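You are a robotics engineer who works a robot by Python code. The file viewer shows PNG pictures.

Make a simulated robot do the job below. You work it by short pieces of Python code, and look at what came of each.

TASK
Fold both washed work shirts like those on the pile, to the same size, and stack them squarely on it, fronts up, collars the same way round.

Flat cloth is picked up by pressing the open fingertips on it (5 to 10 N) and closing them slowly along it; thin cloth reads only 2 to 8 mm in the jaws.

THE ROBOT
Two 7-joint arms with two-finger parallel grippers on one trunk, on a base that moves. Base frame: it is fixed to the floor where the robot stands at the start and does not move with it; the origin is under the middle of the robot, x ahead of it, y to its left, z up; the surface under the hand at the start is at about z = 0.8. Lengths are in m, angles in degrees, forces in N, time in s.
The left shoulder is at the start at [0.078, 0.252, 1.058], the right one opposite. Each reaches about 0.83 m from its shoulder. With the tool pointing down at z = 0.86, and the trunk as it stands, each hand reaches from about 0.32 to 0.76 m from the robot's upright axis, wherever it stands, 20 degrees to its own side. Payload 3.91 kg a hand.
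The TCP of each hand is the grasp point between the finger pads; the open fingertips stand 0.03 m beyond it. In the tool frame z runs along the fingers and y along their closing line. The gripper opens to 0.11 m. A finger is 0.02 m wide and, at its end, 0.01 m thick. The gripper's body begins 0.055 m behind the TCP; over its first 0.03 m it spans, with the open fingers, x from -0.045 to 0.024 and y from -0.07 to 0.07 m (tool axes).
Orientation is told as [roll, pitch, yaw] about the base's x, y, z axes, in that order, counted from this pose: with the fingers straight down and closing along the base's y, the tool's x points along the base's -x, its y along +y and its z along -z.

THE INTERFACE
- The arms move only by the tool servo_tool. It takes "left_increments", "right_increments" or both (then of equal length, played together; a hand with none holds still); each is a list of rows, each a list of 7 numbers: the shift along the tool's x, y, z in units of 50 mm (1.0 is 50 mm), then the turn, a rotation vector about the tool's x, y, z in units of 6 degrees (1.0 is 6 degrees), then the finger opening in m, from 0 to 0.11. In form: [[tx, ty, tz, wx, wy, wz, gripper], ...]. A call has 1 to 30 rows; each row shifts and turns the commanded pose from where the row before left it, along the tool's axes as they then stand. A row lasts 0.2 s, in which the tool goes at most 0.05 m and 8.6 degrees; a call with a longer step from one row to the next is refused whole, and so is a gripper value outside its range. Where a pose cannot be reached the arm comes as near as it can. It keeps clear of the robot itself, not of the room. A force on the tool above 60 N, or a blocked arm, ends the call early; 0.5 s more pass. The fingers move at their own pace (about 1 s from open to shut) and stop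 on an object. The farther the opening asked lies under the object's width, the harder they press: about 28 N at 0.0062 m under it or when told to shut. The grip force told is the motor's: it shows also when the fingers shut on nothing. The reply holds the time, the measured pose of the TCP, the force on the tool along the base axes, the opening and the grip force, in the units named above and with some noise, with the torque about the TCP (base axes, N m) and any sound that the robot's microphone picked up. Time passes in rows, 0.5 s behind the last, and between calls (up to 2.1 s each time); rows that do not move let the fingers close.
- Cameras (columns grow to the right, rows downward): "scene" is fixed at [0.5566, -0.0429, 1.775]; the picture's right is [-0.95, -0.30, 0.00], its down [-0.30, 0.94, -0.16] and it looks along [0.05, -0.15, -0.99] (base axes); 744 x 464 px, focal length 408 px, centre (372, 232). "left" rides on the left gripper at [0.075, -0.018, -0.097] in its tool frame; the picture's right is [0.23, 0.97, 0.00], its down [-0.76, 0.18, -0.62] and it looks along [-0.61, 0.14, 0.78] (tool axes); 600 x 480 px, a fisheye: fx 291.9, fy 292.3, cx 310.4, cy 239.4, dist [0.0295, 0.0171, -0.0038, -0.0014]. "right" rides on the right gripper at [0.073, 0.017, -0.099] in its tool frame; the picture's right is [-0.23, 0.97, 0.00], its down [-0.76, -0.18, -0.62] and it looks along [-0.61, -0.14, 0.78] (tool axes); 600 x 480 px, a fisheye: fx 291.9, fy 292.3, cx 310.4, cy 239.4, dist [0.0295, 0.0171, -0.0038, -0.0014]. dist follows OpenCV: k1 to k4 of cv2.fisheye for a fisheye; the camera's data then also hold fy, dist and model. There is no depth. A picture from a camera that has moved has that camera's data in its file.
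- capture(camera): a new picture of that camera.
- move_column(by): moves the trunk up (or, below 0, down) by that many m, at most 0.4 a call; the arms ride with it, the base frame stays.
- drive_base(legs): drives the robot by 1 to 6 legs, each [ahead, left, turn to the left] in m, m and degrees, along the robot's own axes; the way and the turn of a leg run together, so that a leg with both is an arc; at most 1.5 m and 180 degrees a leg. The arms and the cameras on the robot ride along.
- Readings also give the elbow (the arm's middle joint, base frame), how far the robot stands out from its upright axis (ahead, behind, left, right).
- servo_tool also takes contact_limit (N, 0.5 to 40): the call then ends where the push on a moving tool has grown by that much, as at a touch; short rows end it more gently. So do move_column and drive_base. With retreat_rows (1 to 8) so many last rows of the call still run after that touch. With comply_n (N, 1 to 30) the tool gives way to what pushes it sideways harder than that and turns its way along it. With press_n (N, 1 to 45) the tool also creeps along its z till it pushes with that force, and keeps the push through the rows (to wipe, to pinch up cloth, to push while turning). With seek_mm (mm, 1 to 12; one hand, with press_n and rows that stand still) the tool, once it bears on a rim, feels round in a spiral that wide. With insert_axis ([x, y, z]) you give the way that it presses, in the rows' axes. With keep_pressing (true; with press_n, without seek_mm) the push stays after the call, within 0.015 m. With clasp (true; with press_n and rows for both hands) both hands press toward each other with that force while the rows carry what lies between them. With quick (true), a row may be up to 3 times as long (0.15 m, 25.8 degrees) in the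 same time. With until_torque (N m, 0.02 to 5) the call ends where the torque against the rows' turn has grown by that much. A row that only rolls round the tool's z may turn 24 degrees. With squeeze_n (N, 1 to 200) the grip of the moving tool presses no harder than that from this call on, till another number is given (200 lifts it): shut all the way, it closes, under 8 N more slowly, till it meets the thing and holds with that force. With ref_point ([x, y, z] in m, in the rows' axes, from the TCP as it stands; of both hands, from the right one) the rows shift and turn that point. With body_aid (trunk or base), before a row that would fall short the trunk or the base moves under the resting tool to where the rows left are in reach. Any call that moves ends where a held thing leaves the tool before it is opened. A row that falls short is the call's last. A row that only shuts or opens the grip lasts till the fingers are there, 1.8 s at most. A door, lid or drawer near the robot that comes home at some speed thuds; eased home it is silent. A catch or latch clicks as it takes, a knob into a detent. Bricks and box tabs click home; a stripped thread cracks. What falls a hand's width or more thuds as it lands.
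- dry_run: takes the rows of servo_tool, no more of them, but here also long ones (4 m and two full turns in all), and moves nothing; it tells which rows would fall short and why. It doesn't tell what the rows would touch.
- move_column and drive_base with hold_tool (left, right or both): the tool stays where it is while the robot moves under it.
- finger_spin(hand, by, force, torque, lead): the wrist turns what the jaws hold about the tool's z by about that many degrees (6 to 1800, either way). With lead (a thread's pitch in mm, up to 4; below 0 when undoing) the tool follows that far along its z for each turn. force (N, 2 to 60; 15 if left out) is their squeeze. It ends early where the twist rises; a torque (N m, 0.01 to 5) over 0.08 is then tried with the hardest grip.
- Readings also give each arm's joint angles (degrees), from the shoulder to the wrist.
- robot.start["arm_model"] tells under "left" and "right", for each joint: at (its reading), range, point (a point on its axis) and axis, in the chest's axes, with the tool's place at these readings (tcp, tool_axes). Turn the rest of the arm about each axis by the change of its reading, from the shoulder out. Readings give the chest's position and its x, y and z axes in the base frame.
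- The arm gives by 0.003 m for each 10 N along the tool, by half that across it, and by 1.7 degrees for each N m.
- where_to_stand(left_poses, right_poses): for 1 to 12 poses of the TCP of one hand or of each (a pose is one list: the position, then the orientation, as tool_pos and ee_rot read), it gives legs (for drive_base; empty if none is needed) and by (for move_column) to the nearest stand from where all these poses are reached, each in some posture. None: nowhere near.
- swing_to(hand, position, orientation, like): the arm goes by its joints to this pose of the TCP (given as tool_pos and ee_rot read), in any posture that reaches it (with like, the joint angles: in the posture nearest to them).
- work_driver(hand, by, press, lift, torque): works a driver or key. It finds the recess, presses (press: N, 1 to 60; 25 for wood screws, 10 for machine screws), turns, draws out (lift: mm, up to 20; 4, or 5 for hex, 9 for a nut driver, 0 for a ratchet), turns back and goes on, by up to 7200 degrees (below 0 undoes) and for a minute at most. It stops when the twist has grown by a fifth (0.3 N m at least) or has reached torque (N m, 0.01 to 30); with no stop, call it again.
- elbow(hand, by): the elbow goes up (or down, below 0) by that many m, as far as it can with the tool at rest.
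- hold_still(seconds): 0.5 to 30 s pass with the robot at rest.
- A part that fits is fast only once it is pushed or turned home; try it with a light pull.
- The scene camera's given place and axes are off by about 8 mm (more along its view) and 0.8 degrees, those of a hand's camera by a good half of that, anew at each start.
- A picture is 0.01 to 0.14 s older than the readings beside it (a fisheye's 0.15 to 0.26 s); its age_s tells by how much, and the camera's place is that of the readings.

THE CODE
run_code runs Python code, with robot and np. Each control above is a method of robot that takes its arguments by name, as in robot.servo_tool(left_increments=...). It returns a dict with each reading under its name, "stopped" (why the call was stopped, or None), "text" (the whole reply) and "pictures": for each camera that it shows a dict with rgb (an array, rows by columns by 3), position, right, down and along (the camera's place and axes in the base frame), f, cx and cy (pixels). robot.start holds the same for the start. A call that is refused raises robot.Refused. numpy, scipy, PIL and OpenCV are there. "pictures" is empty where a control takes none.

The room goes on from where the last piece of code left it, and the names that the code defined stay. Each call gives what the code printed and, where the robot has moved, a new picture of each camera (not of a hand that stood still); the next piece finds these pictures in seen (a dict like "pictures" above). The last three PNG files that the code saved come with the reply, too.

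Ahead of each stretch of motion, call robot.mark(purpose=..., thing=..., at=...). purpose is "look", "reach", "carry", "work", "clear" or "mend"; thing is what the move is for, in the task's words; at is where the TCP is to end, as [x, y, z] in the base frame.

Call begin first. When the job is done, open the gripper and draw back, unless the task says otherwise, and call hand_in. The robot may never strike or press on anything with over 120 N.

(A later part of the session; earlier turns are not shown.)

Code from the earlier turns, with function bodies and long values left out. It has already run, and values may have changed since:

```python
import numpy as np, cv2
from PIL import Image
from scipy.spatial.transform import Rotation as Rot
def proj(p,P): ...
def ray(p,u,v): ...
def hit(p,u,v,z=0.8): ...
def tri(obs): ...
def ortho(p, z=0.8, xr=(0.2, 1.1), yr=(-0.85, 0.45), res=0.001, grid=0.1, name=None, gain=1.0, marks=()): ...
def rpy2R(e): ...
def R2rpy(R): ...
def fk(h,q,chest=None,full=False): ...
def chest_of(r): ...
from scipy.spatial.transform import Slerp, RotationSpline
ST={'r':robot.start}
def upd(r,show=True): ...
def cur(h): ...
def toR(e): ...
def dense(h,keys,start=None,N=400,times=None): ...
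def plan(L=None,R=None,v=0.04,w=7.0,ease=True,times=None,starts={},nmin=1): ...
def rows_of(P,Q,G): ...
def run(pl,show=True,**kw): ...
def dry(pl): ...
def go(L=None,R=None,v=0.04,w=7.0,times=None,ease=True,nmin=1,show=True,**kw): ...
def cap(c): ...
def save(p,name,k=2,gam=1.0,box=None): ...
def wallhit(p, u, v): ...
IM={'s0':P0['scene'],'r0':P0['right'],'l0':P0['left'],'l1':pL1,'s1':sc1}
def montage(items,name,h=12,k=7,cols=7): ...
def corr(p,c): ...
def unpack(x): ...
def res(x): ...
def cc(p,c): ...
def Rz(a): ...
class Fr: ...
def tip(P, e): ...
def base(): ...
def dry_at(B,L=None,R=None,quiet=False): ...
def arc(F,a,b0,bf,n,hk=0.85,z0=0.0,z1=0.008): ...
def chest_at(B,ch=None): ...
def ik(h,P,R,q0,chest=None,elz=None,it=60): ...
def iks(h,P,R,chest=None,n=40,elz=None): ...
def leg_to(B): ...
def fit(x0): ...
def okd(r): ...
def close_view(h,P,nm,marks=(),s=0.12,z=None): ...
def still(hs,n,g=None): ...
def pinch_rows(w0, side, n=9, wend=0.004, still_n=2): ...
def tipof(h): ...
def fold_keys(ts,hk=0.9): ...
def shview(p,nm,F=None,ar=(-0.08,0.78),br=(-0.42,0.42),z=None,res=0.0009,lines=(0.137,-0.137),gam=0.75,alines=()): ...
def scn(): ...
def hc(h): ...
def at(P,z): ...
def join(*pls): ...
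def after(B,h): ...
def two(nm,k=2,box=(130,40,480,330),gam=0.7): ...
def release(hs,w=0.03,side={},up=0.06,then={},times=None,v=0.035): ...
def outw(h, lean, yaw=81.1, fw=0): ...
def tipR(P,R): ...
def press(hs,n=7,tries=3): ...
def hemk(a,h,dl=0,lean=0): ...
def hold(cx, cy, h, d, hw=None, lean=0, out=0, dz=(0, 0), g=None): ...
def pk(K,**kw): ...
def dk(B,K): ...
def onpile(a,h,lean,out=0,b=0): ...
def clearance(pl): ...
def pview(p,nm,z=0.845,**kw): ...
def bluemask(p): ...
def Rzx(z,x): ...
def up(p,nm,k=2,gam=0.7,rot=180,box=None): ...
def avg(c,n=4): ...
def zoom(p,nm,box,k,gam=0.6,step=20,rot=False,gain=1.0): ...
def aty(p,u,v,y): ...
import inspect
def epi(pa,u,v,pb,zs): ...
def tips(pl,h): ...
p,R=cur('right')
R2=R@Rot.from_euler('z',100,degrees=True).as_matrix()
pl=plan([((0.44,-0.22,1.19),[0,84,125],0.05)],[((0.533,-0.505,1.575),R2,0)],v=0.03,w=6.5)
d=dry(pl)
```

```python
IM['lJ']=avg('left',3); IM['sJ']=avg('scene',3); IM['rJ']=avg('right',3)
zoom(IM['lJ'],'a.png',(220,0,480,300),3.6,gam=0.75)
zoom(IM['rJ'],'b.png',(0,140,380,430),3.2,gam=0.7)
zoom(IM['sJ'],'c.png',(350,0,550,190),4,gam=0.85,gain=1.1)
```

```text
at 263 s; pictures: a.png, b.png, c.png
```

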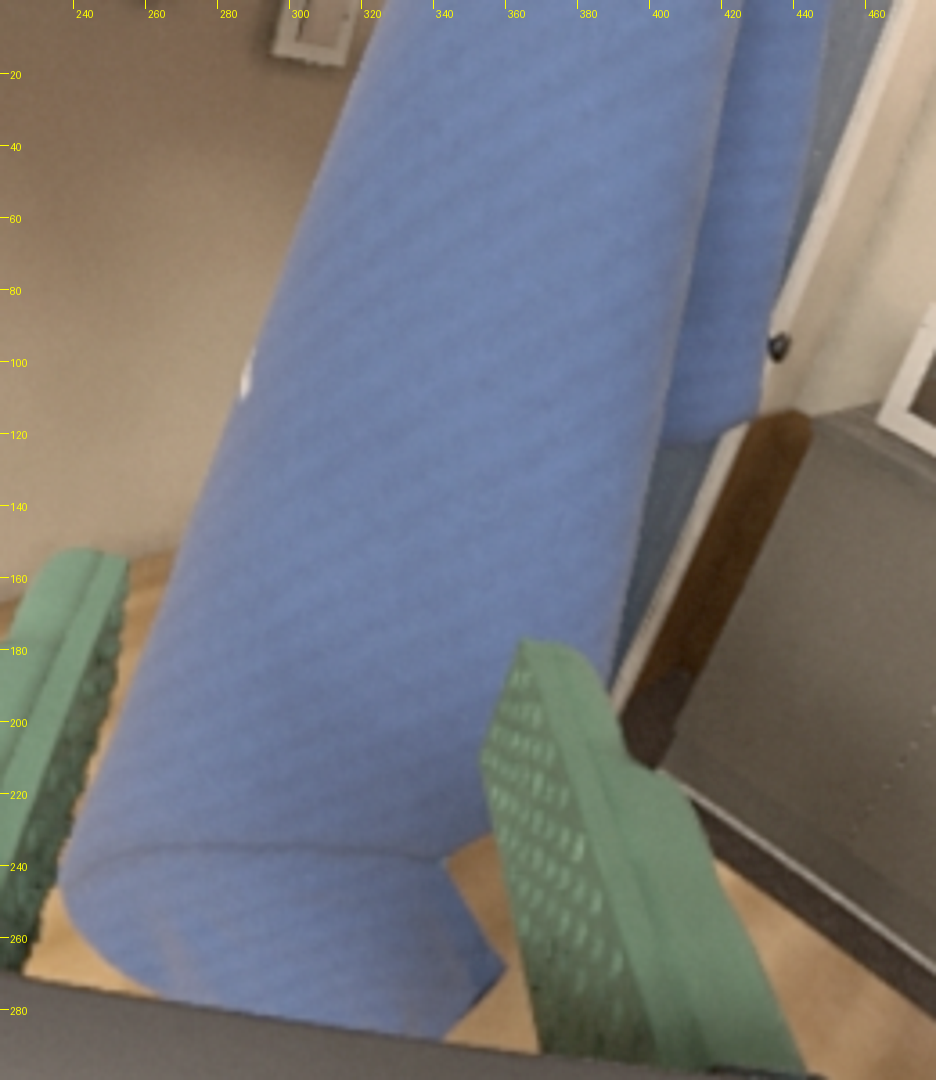

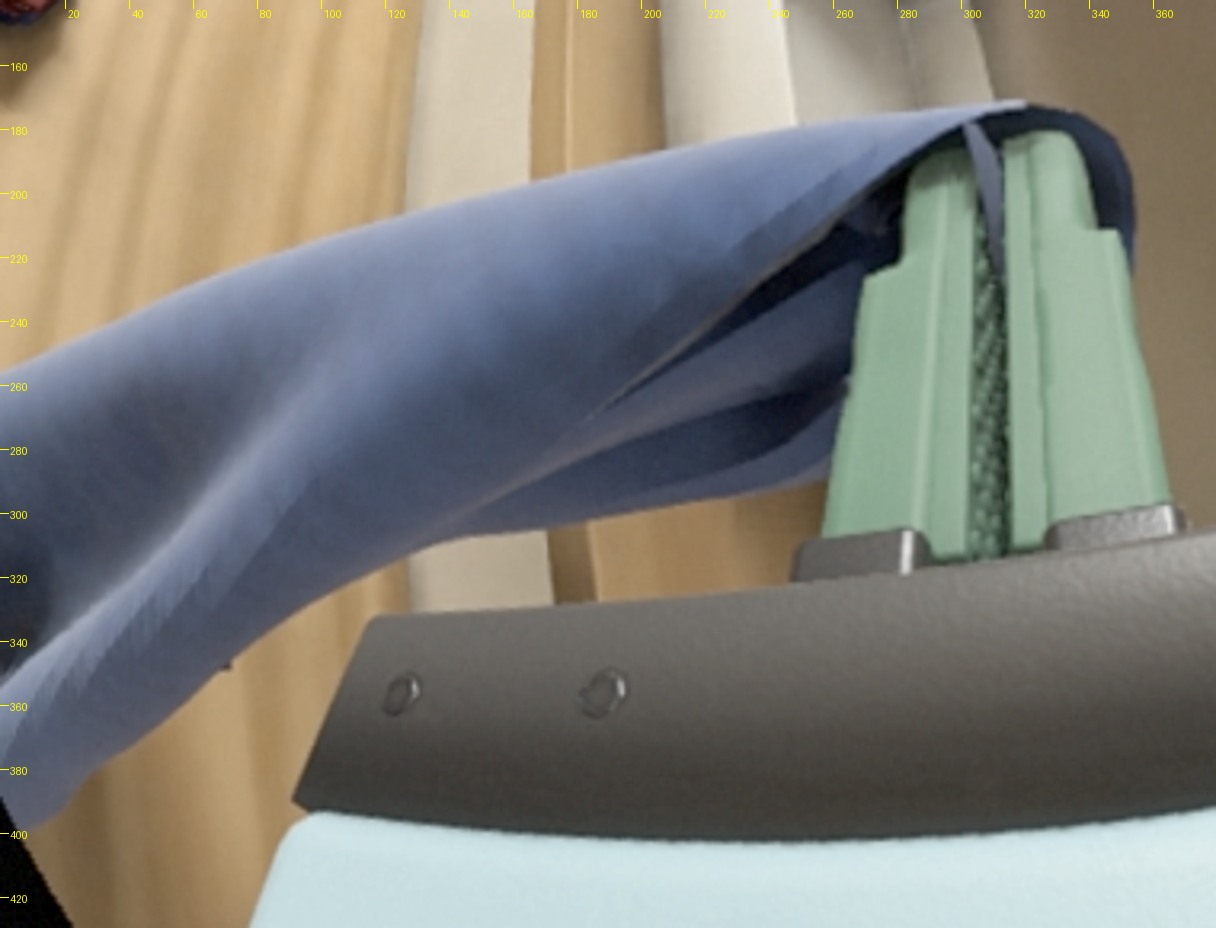

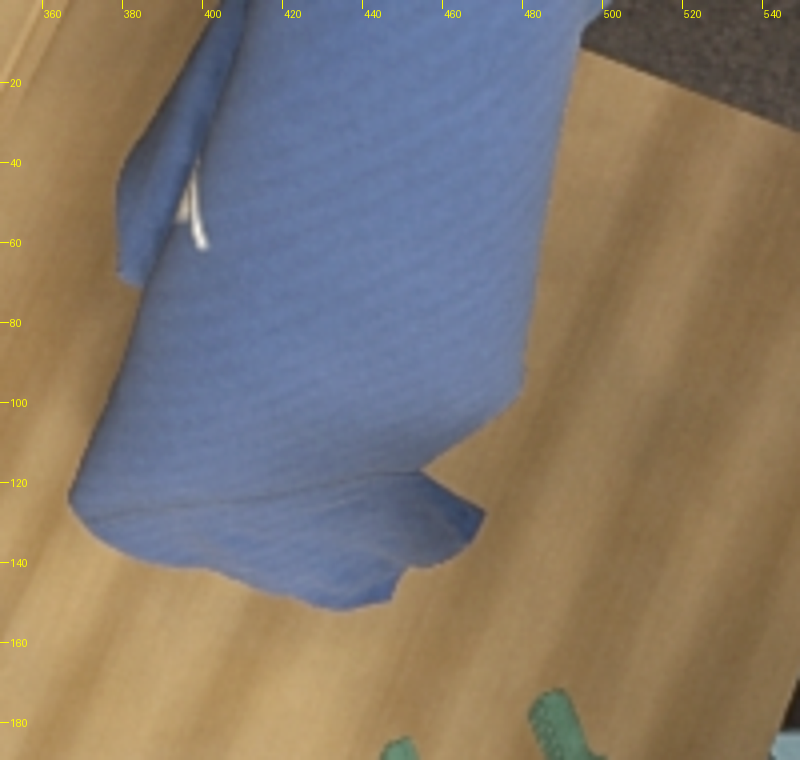

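```python
for k,pts in [('lI',[(442,205),(490,231)]),('lJ',[(405,214),(470,262),(530,310),(392,198)])]:
    for u,v in pts: print(k,(u,v),hit(IM[k],u,v,0).round(2))
print(tri([(IM['sJ'],497,6),(IM['lJ'],415,122)]))
save(IM['lJ'],'a.png',2,0.6)
r=ST['r']
for P in [(0.52,-0.56,1.25),(0.50,-0.62,1.30),(0.50,-0.66,1.35)]:
    for e in [[0,0,0],[0,0,90],[0,0,180],[0,0,250],[0,-20,45],[0,25,180]]:
        d=robot.dry_run(right_increments=rows_of(np.array([cur('right')[0],np.array(P)]),np.array([cur('right')[1],rpy2R(e)]),np.zeros(2)))
        print(P,e,d['text'][:150])
```

```text
lI (442, 205) [-0.36 -2.08  0.  ]
lI (490, 231) [-0.86 -2.02  0.  ]
lJ (405, 214) [ 0.59 -2.19  0.  ]
lJ (470, 262) [-0.06 -2.12  0.  ]
lJ (530, 310) [-0.68 -2.06  0.  ]
lJ (392, 198) [ 0.76 -2.3   0.  ]
(array([ 0.48715679, -0.56927367,  1.15242896]), [array([-2.2,  0.4]), array([2.4, 0.2])])
(0.52, -0.56, 1.25) [0, 0, 0] every row is in reach
(0.52, -0.56, 1.25) [0, 0, 90] right hand would fall short: row 1 (row 1: the arm would meet the robot's body; short by 0.16 m and 73.0 degrees; another posture of the arm reaches t
(0.52, -0.56, 1.25) [0, 0, 180] right hand would fall short: row 1 (row 1: joint 6, 7 at its end (1 is at the shoulder); short by 0.172 m and 75.0 degrees; another posture of the arm
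(0.52, -0.56, 1.25) [0, 0, 250] every row is in reach
(0.52, -0.56, 1.25) [0, -20, 45] every row is in reach
(0.52, -0.56, 1.25) [0, 25, 180] right hand would fall short: row 1 (row 1: joint 6, 7 at its end (1 is at the shoulder); short by 0.168 m and 65.0 degrees; another posture of the arm
(0.5, -0.62, 1.3) [0, 0, 0] right hand would fall short: row 1 (row 1: joint 1, 6 at its end (1 is at the shoulder); short by 0.096 m and 32.0 degrees; the last pose is in reach 
(0.5, -0.62, 1.3) [0, 0, 90] right hand would fall short: row 1 (row 1: the arm would meet the robot's body; short by 0.187 m and 95.0 degrees; the last pose is in reach with the 
(0.5, -0.62, 1.3) [0, 0, 180] right hand would fall short: row 1 (row 1: joint 6, 7 at its end (1 is at the shoulder); short by 0.151 m and 72.0 degrees; the last pose is in reach 
(0.5, -0.62, 1.3) [0, 0, 250] right hand would fall short: row 1 (row 1: joint 1, 6 at its end (1 is at the shoulder); short by 0.088 m and 31.0 degrees; the last pose is in reach 
(0.5, -0.62, 1.3) [0, -20, 45] every row is in reach
(0.5, -0.62, 1.3) [0, 25, 180] right hand would fall short: row 1 (row 1: joint 6, 7 at its end (1 is at the shoulder); short by 0.15 m and 64.0 degrees; another posture of the arm 
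(0.5, -0.66, 1.35) [0, 0, 0] right hand would fall short: row 1 (row 1: the arm would meet the robot's body; short by 0.206 m and 74.0 degrees; the last pose is in reach with the 
(0.5, -0.66, 1.35) [0, 0, 90] right hand would fall short: row 1 (row 1: the arm would meet the robot's body; short by 0.201 m and 111.0 degrees; the last pose is in reach with the
(0.5, -0.66, 1.35) [0, 0, 180] right hand would fall short: row 1 (row 1: joint 1, 6, 7 at its end (1 is at the shoulder); short by 0.124 m and 66.0 degrees; the last pose is in rea
(0.5, -0.66, 1.35) [0, 0, 250] right hand would fall short: row 1 (row 1: joint 1, 6 at its end (1 is at the shoulder); short by 0.121 m and 46.0 degrees; the last pose is in reach 
(0.5, -0.66, 1.35) [0, -20, 45] right hand would fall short: row 1 (row 1: joint 1, 6 at its end (1 is at the shoulder); short by 0.038 m and 16.0 degrees; the last pose is in reach 
(0.5, -0.66, 1.35) [0, 25, 180] right hand would fall short: row 1 (row 1: joint 6, 7 at its end (1 is at the shoulder); short by 0.13 m and 60.0 degrees; the last pose is in reach w
at 263 s; pictures: scene, a.png
```

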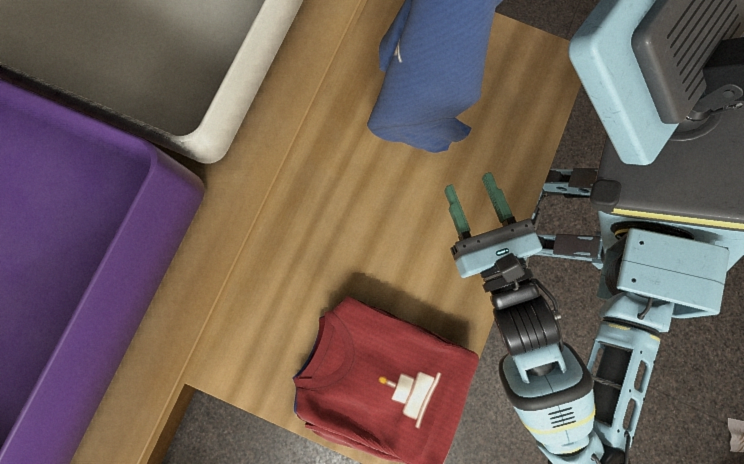

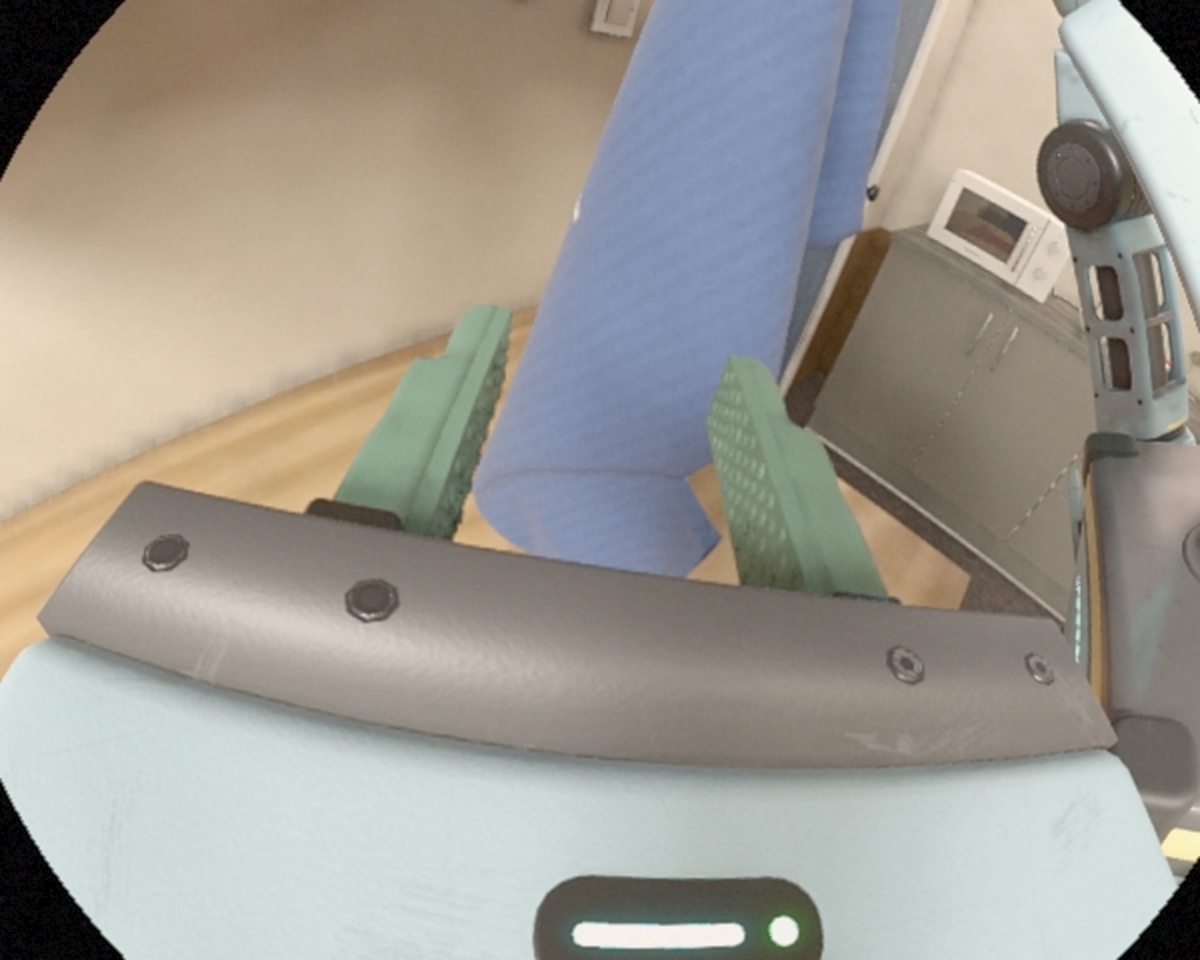

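```python
B=(-0.11,-1.22,0.0)
robot.mark(purpose='carry',thing='blue shirt, to the free air at the table end',at=after(B,'right'))
r=upd(robot.drive_base(legs=[leg_to(B)]))
b=base(); A=Fr(*b)
KR=[(A(0.53,-0.10,1.44),A.R@Rz(-15)@Rot.from_rotvec(np.radians(50)*np.array([-np.sin(np.radians(50)),np.cos(np.radians(50)),0])).as_matrix()@cur('right')[1],0),(A(0.51,-0.09,1.25),[0,0,b[2]-95],0)]
KL=[(A(0.40,0.24,1.05),[0,75,b[2]+122],0.05),(A(0.40,0.20,0.88),[0,70,b[2]+122],0.05)]
pl=plan(KL,KR,v=0.04,w=7,times=[1,2]); dry(pl); print(clearance(pl))
```

```text
t 269.2 stopped: stopped in leg 1: the robot was blocked (the scanner: something stands in the base's way); the commanded pose is now the measured one
  left [0.4188, -0.3479, 1.1902] [-0.1, 84.1, 124.8] F [-0.2, -0.9, 0.5] w 0.0497 g 0.0 q [102.3, 89.2, -37.0, 131.8, -52.0, 30.8, -13.6] el [0.1041, -0.0081, 1.0741]
  right [0.5116, -0.6335, 1.5752] [88.3, 10.0, -40.3] F [-0.7, 1.1, -0.6] w 0.0027 g 28.7 q [165.3, 8.8, -42.6, 45.6, 85.0, -67.1, 105.1] el [0.303, -0.876, 1.3009]
   robot x, y, heading: [-0.0026, -0.5932, -0.4] | stops so far: 1 | stopped in leg 1: the robot was blocked (the scanner: something stands in the base's way); the commanded pose is now the measured one
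16 rows: right hand would fall short: row 4, 5, 6, 7, 8, 9, 10, 11, 12, 13, 14, 15, 16 (row 4: the arm would meet the robot's body; short by 0.014 m and 5.0 degrees; another posture of the arm reaches the last pose; with body_aid the robot looks for a place from which the rows are in reach)
0.036
at 269 s; pictures: scene, right, left
```

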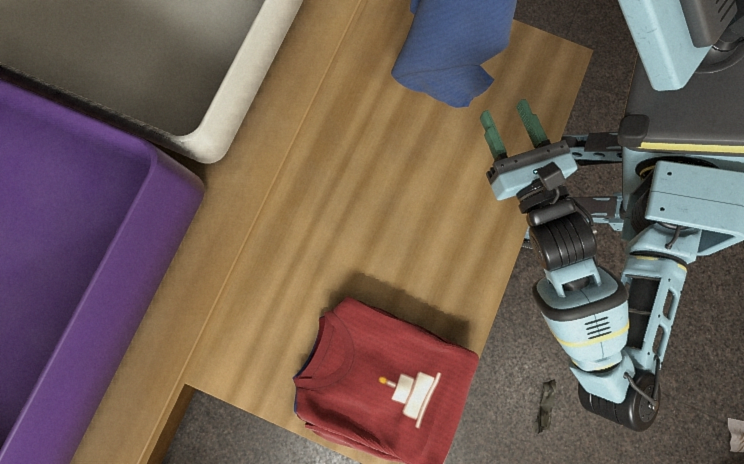

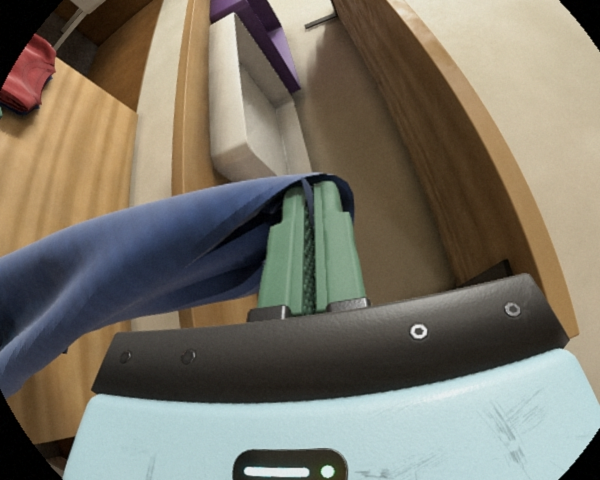

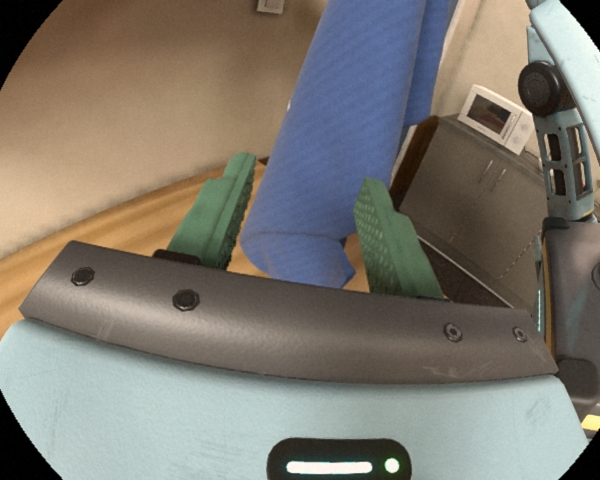

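```python
S=IM['sJ']
for uv in [(514,273),(530,275),(533,228),(540,205)]: print(uv,hit(S,*uv,0.03).round(3))
for uv in [(523,245),(545,182)]: print(uv,hit(S,*uv,0.4).round(3))
zoom(S,'a.png',(480,120,680,320),4,gam=0.6)
s=avg('scene',3); zoom(s,'b.png',(480,0,720,280),3.5,gam=0.55)
print(ST['r']['text'])
```

```text
(514, 273) [-0.025 -0.319  0.03 ]
(530, 275) [-0.093 -0.332  0.03 ]
(533, 228) [-0.055 -0.535  0.03 ]
(540, 205) [-0.06  -0.645  0.03 ]
(523, 245) [ 0.09  -0.362  0.4  ]
(545, 182) [ 0.071 -0.602  0.4  ]
clock: 269.2
left_tool_pos: [0.4188, -0.3479, 1.1902]
left_ee_rot: [-0.1, 84.1, 124.8]
left_ft_force: [-0.2, -0.9, 0.5]
left_wrist_torque: [0.08, 0.04, 0.1]
left_gripper_width: 0.0497
left_gripper_force: 0.0
left_joint angles: [102.3, 89.2, -37.0, 131.8, -52.0, 30.8, -13.6]
left_elbow: [0.1041, -0.0081, 1.0741]
right_tool_pos: [0.5116, -0.6335, 1.5752]
right_ee_rot: [88.3, 10.0, -40.3]
right_ft_force: [-0.7, 1.1, -0.6]
right_wrist_torque: [-0.14, 0.11, -0.17]
right_gripper_width: 0.0027
right_gripper_force: 28.7
right_joint angles: [165.3, 8.8, -42.6, 45.6, 85.0, -67.1, 105.1]
right_elbow: [0.303, -0.876, 1.3009]
trunk travel left (down, up): [-0.322, 0.193]
robot x, y, heading: [-0.0026, -0.5932, -0.4]
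stands out: [0.54, 0.31, 0.65, 0.36]
chest position: [0.0577, -0.5929, 1.0697]
chest axes: [[0.8438, -0.0002, -0.5366], [0.0002, 1.0, 0.0], [0.5366, -0.0001, 0.8438]]
stops so far: 1
stopped in leg 1: the robot was blocked (the scanner: something stands in the base's way); the commanded pose is now the measured one
at 269 s; pictures: a.png, b.png
```

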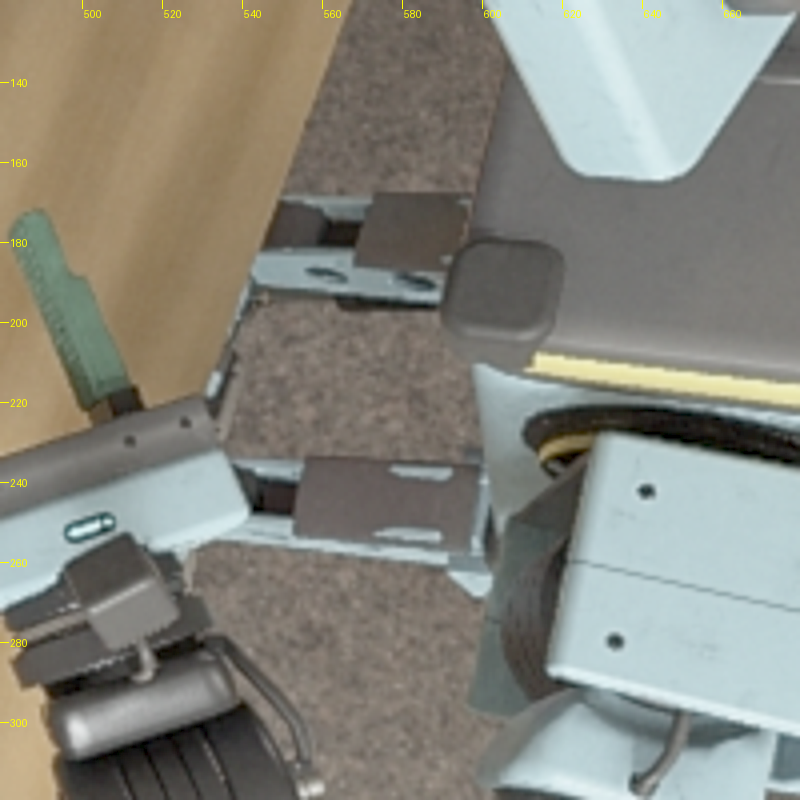

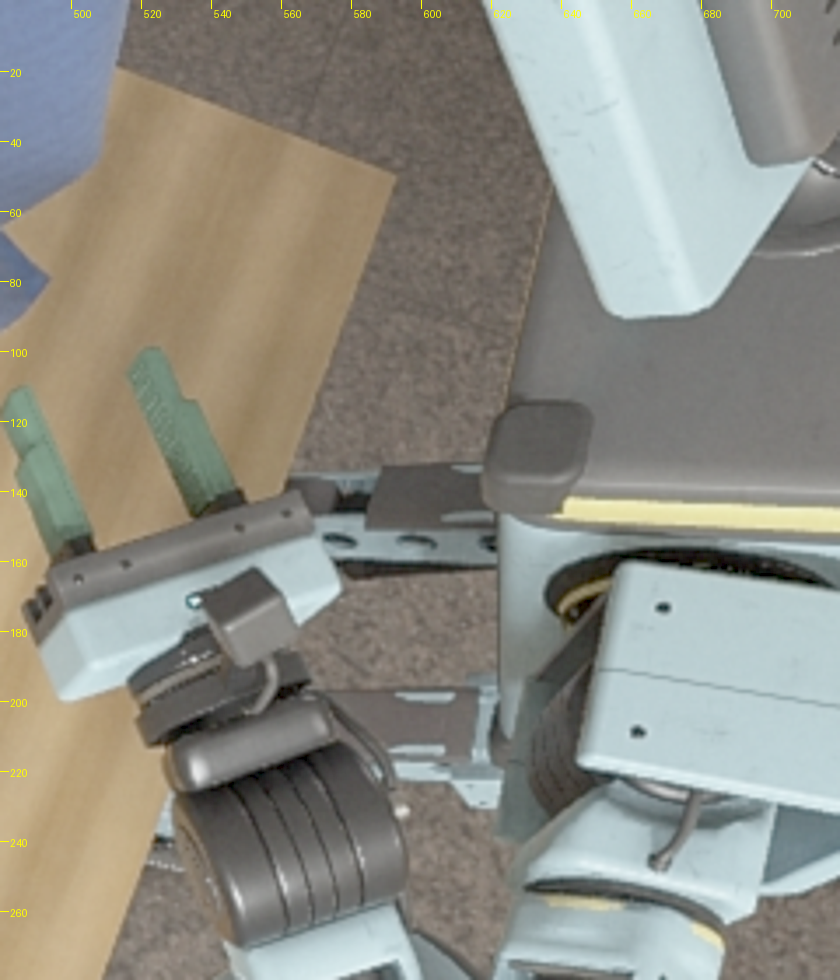

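```python
B=(-0.14,-1.22,0.0)
robot.mark(purpose='carry',thing='blue shirt, to the free air at the table end',at=after(B,'right'))
r=upd(robot.drive_base(legs=[[-0.14,-0.04,0],[0.0,-0.585,0.4]]))
```

```text
t 275.7 stopped: None
  left [0.281, -0.9748, 1.1901] [-0.2, 84.1, 125.7] F [-0.3, -0.8, 0.2] w 0.0497 g 0.1 q [102.4, 89.2, -37.0, 131.8, -52.0, 30.8, -13.6] el [-0.04, -0.6401, 1.0743]
  right [0.3782, -1.2589, 1.5752] [88.4, 10.0, -39.4] F [-0.6, 1.2, -0.6] w 0.0027 g 28.2 q [165.3, 8.8, -42.6, 45.6, 85.0, -67.1, 105.2] el [0.1731, -1.504, 1.3011]
   robot x, y, heading: [-0.1336, -1.2252, 0.9] | stops so far: 1
at 276 s; pictures: scene, right, left
```

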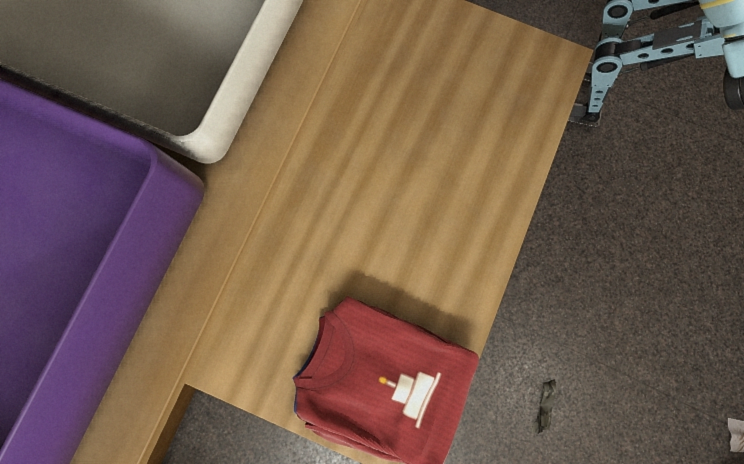

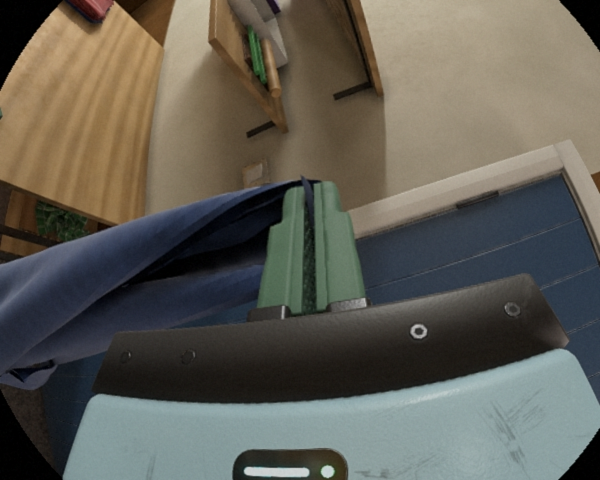

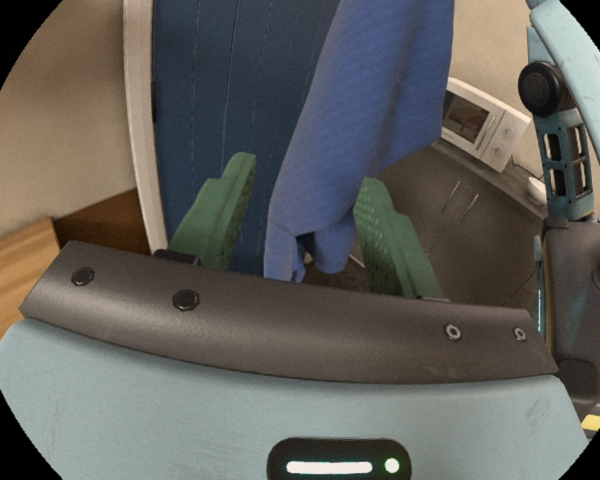

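```python
IM['lK']=avg('left',3); IM['rK']=avg('right',3)
zoom(IM['lK'],'a.png',(230,0,490,300),3.6,gam=0.65)
zoom(IM['rK'],'b.png',(0,100,380,430),3.2,gam=0.55)
l2=avg('left',1); print(np.abs(l2['rgb'].astype(float)-IM['lK']['rgb']).mean())
```

```text
2.042011574074074
at 279 s; pictures: a.png, b.png
```

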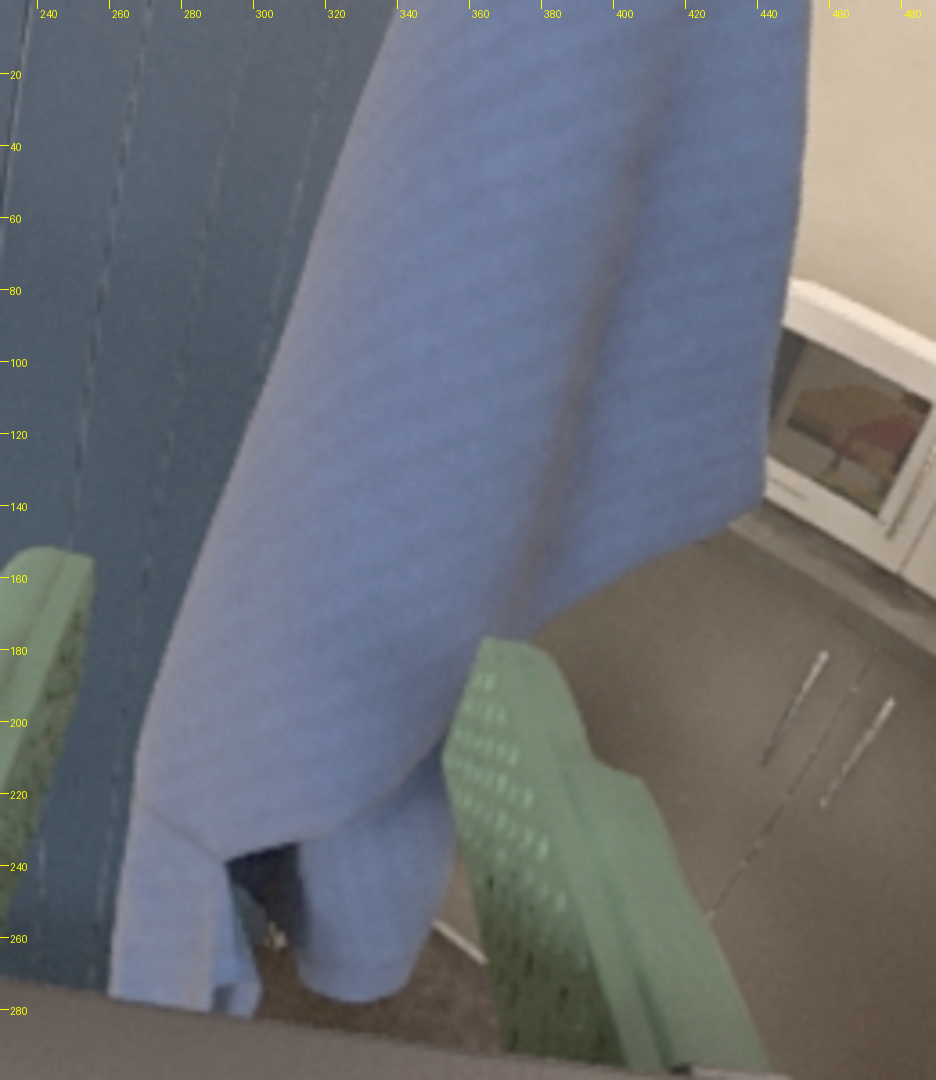

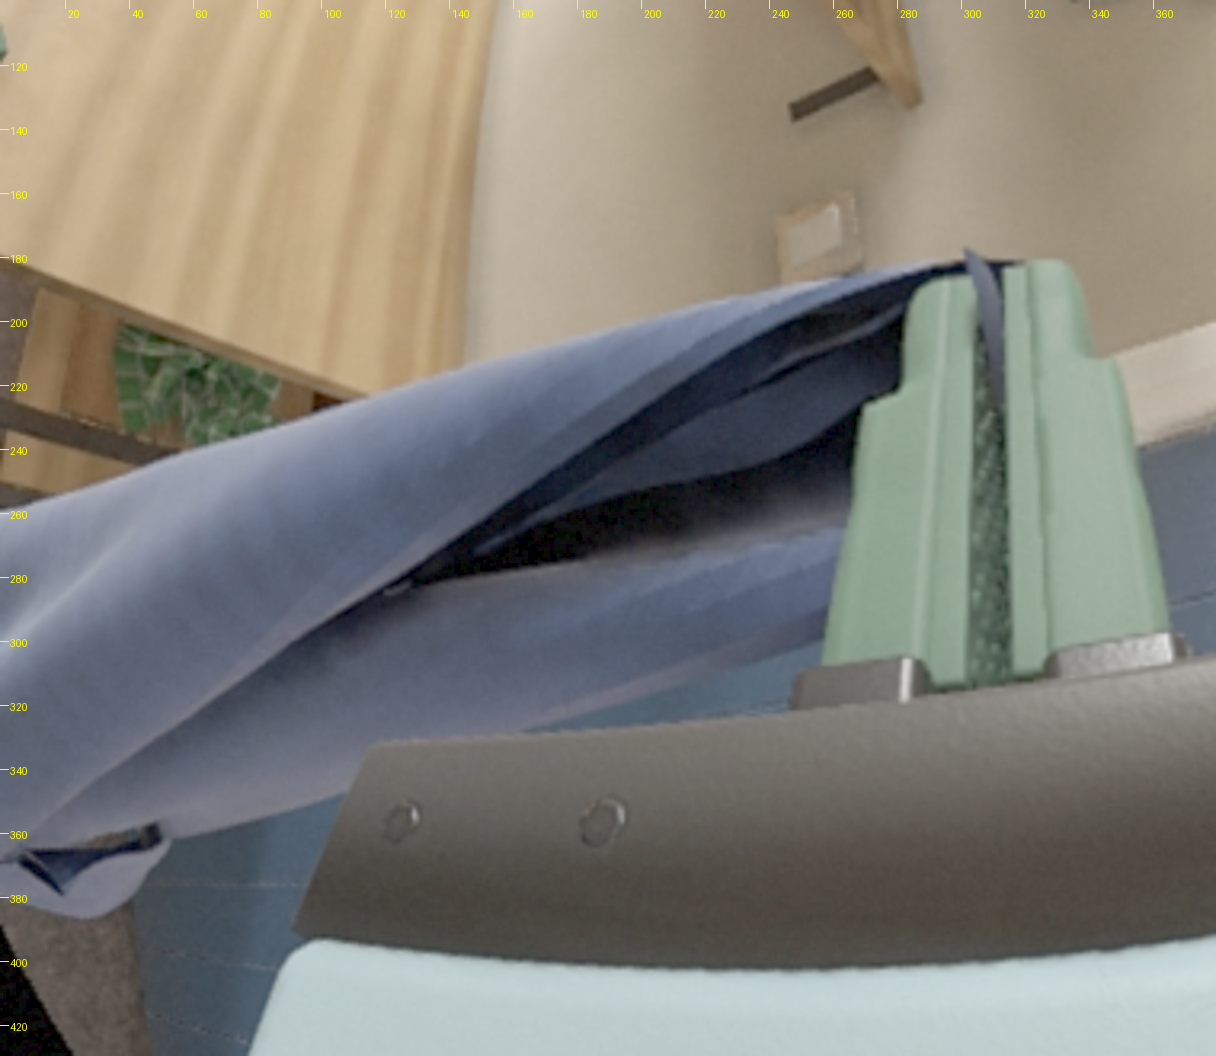

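```python
G=tipof('right'); A=Fr(*base()); print(A.inv(G))
p=IM['lK']; o=np.array(p['position'])
for uv in [(441,139),(292,238)]:
  d=ray(p,*uv); print(A.inv(o))
  for t in np.arange(0.25,0.6,0.04):
    X=o+t*d; print(round(t,2),A.inv(X).round(3),np.linalg.norm(X-G).round(3),proj(IM['rK'],X).round())
```

```text
[ 0.53049272 -0.01876964  1.57263859]
[0.38067905 0.32662378 1.26816818]
0.25 [0.404 0.087 1.202] 0.406 [-63. 210.]
0.29 [0.408 0.048 1.191] 0.406 [-65. 247.]
0.33 [0.412 0.01  1.18 ] 0.411 [-65. 284.]
0.37 [ 0.416 -0.028  1.17 ] 0.419 [-63. 321.]
0.41 [ 0.42  -0.067  1.159] 0.431 [-58. 356.]
0.45 [ 0.423 -0.105  1.148] 0.446 [-51. 389.]
0.49 [ 0.427 -0.143  1.138] 0.464 [-42. 421.]
0.53 [ 0.431 -0.182  1.127] 0.485 [-32. 449.]
0.57 [ 0.435 -0.22   1.116] 0.508 [-22. 476.]
[0.38067905 0.32662378 1.26816818]
0.25 [0.468 0.169 1.095] 0.517 [-22. 193.]
0.29 [0.482 0.144 1.067] 0.534 [-20. 217.]
0.33 [0.496 0.119 1.039] 0.552 [-17. 238.]
0.37 [0.51  0.094 1.011] 0.573 [-14. 258.]
0.41 [0.524 0.069 0.984] 0.596 [-10. 277.]
0.45 [0.538 0.044 0.956] 0.62 [ -6. 294.]
0.49 [0.552 0.018 0.928] 0.646 [ -2. 310.]
0.53 [ 0.566 -0.007  0.9  ] 0.673 [  2. 324.]
0.57 [ 0.58  -0.032  0.873] 0.702 [  6. 338.]
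at 279 s; pictures: none, as the robot has not moved
```

```python
b=base(); A=Fr(*b); p0,R0=cur('right')
res=[]
for Pe,e in [((0.52,-0.12,1.27),[0,25,-65]),((0.52,-0.12,1.30),[0,35,-75]),((0.52,-0.12,1.24),[0,10,-65]),((0.54,-0.12,1.32),[-15,30,-75]),((0.54,-0.10,1.32),[15,30,-75])]:
    Re=A.R@rpy2R(e); Rm=Slerp([0,1],Rot.from_matrix([R0,Re]))(0.4).as_matrix()
    pl=plan(None,[(A(0.55,-0.15,1.47),Rm,0),(A(*Pe),Re,0)],v=0.04,w=7,times=[0.4,1]); print(Pe,e,Re[:,2].round(2)); dry(pl)
```

```text
(0.52, -0.12, 1.27) [0, 25, -65] [ 0.94 -0.17 -0.29]
20 rows: right hand would fall short: row 2, 3, 4, 5, 6, 7, 8, 9, 10, 11, 12, 13, 20 (row 2: joint 1 at its end (1 is at the shoulder); short by 0.015 m and 7.0 degrees; no clear posture reaches the last pose from here; it does with the base 0.1 m ahead and 0.0 to the left and the trunk moved by 0.15; with body_aid the robot looks for a place from which the rows are in reach)
(0.52, -0.12, 1.3) [0, 35, -75] [ 0.88 -0.27 -0.38]
21 rows: right hand would fall short: row 2, 3, 4, 5, 6, 7, 8, 9, 10, 11, 12, 13 (row 2: joint 1 at its end (1 is at the shoulder); short by 0.016 m and 7.0 degrees; the last pose is in reach with the trunk moved by 0.15 m; with body_aid the robot looks for a place from which the rows are in reach)
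(0.52, -0.12, 1.24) [0, 10, -65] [ 0.97 -0.22 -0.14]
21 rows: right hand would fall short: row 2, 3, 4, 5, 6, 7, 8, 9, 10, 11, 12, 13, 14, 20, 21 (row 2: the arm would meet the robot's body; short by 0.014 m and 7.0 degrees; no clear posture reaches the last pose from here; it does with the base 0.1 m ahead and 0.0 to the left and the trunk moved by 0.15; with body_aid the robot looks for a place from which the rows are in reach)
(0.54, -0.12, 1.32) [-15, 30, -75] [ 0.83 -0.21 -0.51]
21 rows: right hand would fall short: row 2, 3, 4, 5, 6, 7, 8, 9, 10, 11, 12, 13, 14 (row 2: joint 1 at its end (1 is at the shoulder); short by 0.015 m and 7.0 degrees; the last pose is in reach with the trunk moved by 0.15 m; with body_aid the robot looks for a place from which the rows are in reach)
(0.54, -0.1, 1.32) [15, 30, -75] [ 0.9  -0.4  -0.16]
20 rows: right hand would fall short: row 2, 3, 4, 5, 6, 7, 8, 9, 10, 11, 12, 19, 20 (row 2: joint 1 at its end (1 is at the shoulder); short by 0.018 m and 7.0 degrees; the last pose is in reach with the trunk moved by 0.15 m; with body_aid the robot looks for a place from which the rows are in reach)
at 279 s; pictures: scene
```

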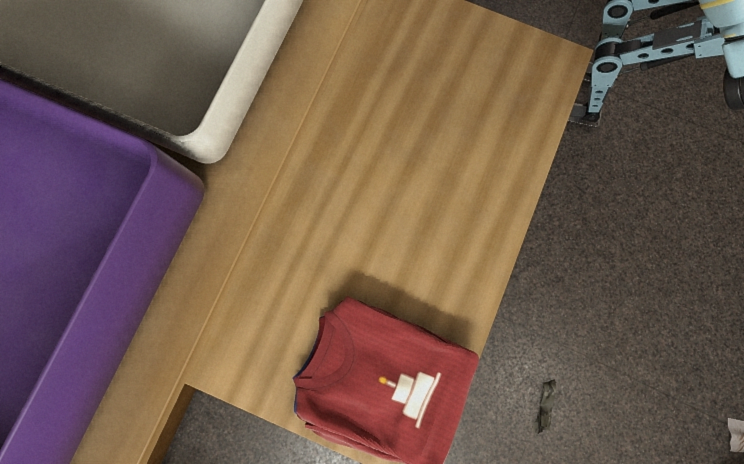

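```python
R0=np.diag([-1.,1.,-1.]); print(rpy2R([0,0,0]))
names=set()
for n,f in list(globals().items()):
    if inspect.isfunction(f) and f.__code__.co_filename.startswith('code'):
        def walk(c):
            names.update(c.co_names)
            for k in c.co_consts:
                if inspect.iscode(k): walk(k)
        walk(f.__code__)
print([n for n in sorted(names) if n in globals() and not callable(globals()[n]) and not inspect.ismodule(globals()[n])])
pc,Rc=cur('right')
for Pe,e in [((0.52,-0.12,1.27),[0,25,-65]),((0.52,-0.12,1.30),[0,35,-75]),((0.52,-0.12,1.24),[0,10,-65]),((0.54,-0.12,1.32),[-15,30,-75]),((0.54,-0.10,1.32),[15,30,-75])]:
    Re=A.R@rpy2R(e); Rm=Slerp([0,1],Rot.from_matrix([Rc,Re]))(0.3).as_matrix()
    pl=plan(None,[(A(0.55,-0.14,1.46),Rm,0),(A(*Pe),Re,0)],v=0.04,w=7,times=[0.4,1]); print(Pe,e,Re[:,2].round(2)); dry(pl)
```

```text
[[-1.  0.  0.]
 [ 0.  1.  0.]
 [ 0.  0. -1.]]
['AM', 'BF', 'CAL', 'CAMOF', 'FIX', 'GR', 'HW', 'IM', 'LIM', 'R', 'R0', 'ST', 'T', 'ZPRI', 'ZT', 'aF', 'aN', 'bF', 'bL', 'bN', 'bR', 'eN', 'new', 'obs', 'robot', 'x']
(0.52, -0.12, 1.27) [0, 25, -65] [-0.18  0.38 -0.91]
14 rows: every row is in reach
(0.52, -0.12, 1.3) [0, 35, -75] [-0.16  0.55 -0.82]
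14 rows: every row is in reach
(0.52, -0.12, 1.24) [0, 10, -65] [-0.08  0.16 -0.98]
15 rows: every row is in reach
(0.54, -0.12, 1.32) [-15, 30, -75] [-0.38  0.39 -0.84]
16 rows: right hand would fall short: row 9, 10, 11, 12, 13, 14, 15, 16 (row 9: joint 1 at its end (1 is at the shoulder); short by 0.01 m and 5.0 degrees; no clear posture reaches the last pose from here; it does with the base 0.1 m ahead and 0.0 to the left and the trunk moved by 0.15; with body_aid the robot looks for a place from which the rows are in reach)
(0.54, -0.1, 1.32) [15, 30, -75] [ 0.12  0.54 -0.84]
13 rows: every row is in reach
at 279 s; pictures: scene
```

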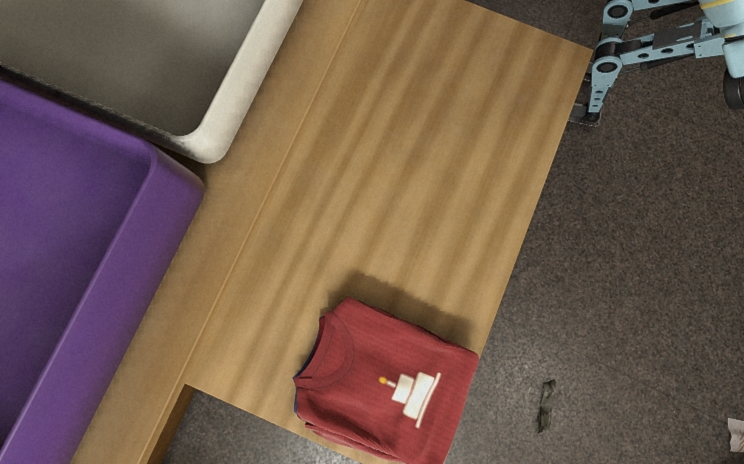

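```python
Re=A.R@rpy2R([0,33,-75]); Rm=Slerp([0,1],Rot.from_matrix([Rc,Re]))(0.3).as_matrix()
pl=plan([(A(0.405,0.25,1.08),A.R@rpy2R([0,76,122]),0.05),(A(0.40,0.24,0.95),A.R@rpy2R([0,68,118]),0.05)],[(A(0.545,-0.10,1.47),Rm,0),(A(0.52,-0.13,1.30),Re,0)],v=0.025,w=5.5,times=[0.4,1]); d=dry(pl)
if okd(d):
    robot.mark(purpose='reach',thing='blue shirt, second hem corner',at=A(0.40,0.24,0.95).tolist())
    r=run(pl)
```

```text
17 rows: every row is in reach
t 282.5 stopped: None
  left [0.2625, -0.9791, 0.9503] [-0.3, 68.0, 118.5] F [0.1, -0.8, 0.4] w 0.0497 g 0.1 q [85.3, 95.2, -63.0, 138.1, -44.2, 21.6, -56.2] el [-0.0639, -0.639, 1.0731]
  right [0.3884, -1.3471, 1.3005] [0.0, 33.2, -74.3] F [0.7, 0.3, -1.1] w 0.0027 g 28.4 q [158.7, 17.6, -78.6, 41.8, 134.9, -114.8, 126.0] el [0.2039, -1.5451, 1.257]
   left joints allow a turn about the tool's z of: [120.0, -340.0] | right joints allow a turn about the tool's z of: [50.0, -290.0] | robot x, y, heading: [-0.1336, -1.225, 0.9] | stops so far: 1
at 283 s; pictures: scene, right, left
```

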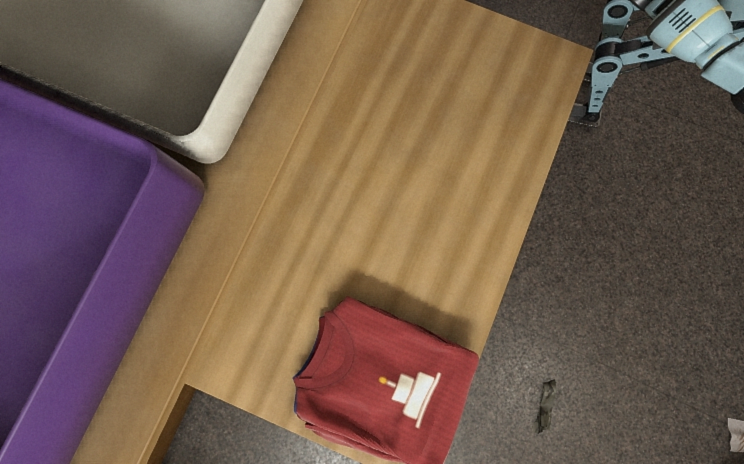

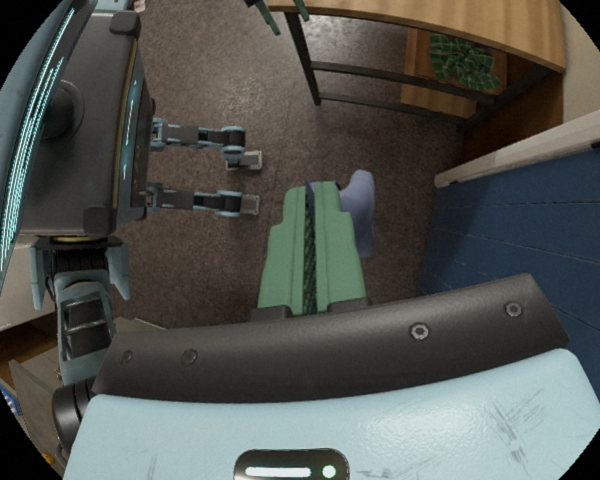

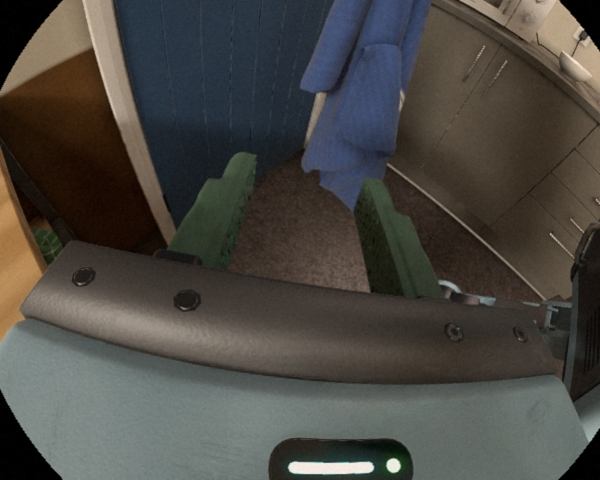

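```python
IM['lL']=avg('left',3); IM['rL']=avg('right',3)
zoom(IM['lL'],'a.png',(250,0,470,230),4.5,gam=0.6)
zoom(IM['rL'],'b.png',(240,120,420,320),4.5,gam=0.6)
```

```text
at 287 s; pictures: a.png, b.png
```

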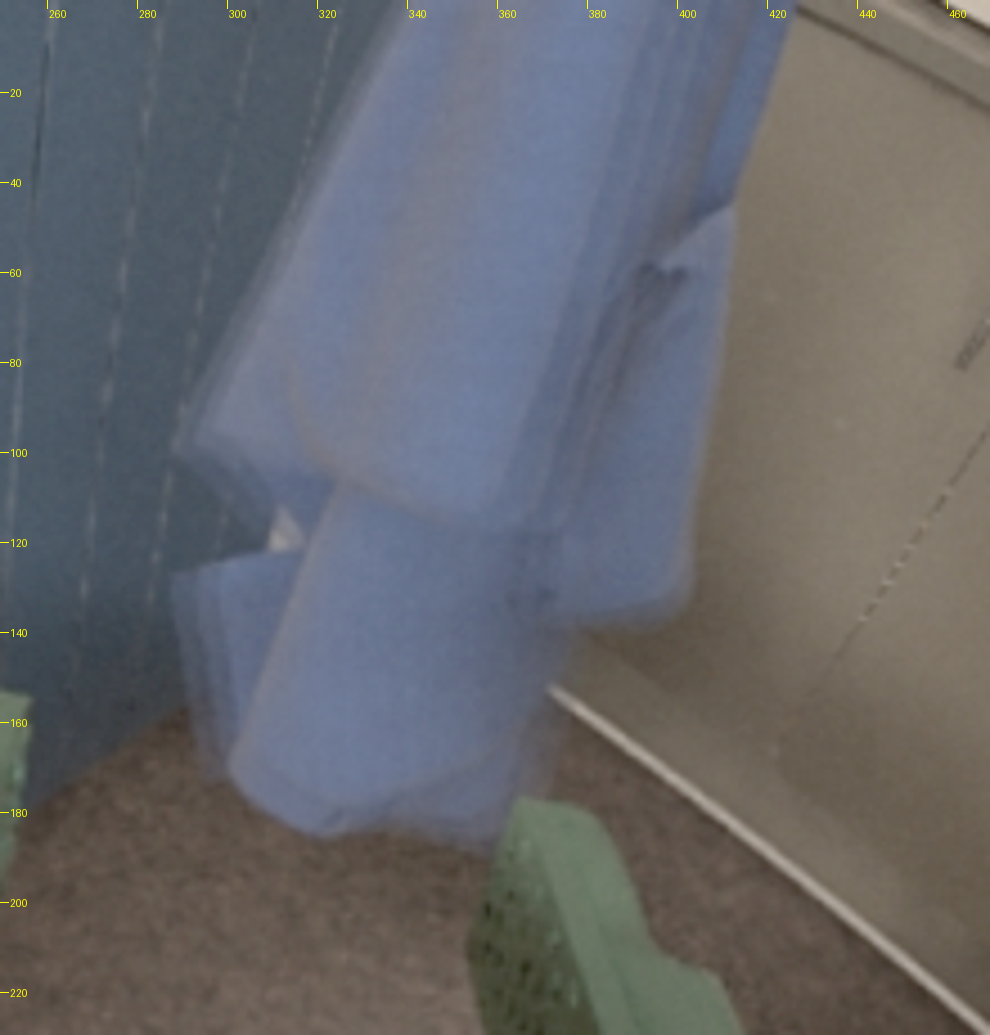

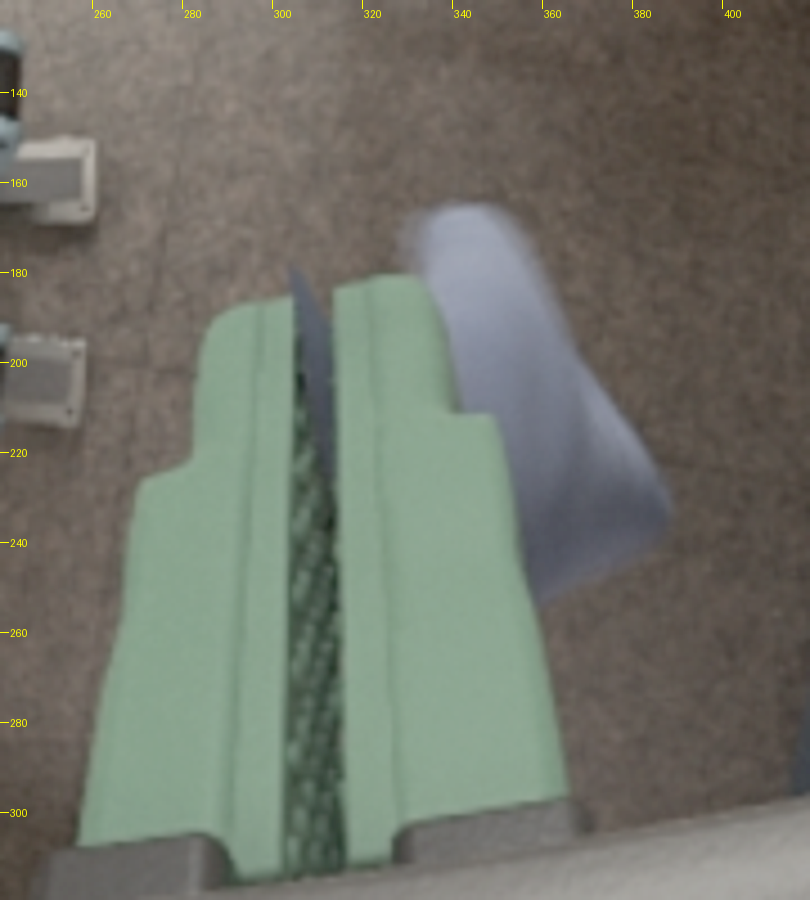

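```python
upd(robot.hold_still(seconds=4),show=False)
ims=[]
for i in range(4):
    p=cap('left'); ims.append(Image.fromarray(p['rgb']).crop((250,0,470,230)).resize((440,460),Image.BICUBIC).point(lambda v:int(255*(v/255)**0.6)))
M=Image.new('RGB',(1760,460))
for i,I in enumerate(ims): M.paste(I,(440*i,0))
M.save('a.png')
```

```text
at 295 s; pictures: scene, a.png
```

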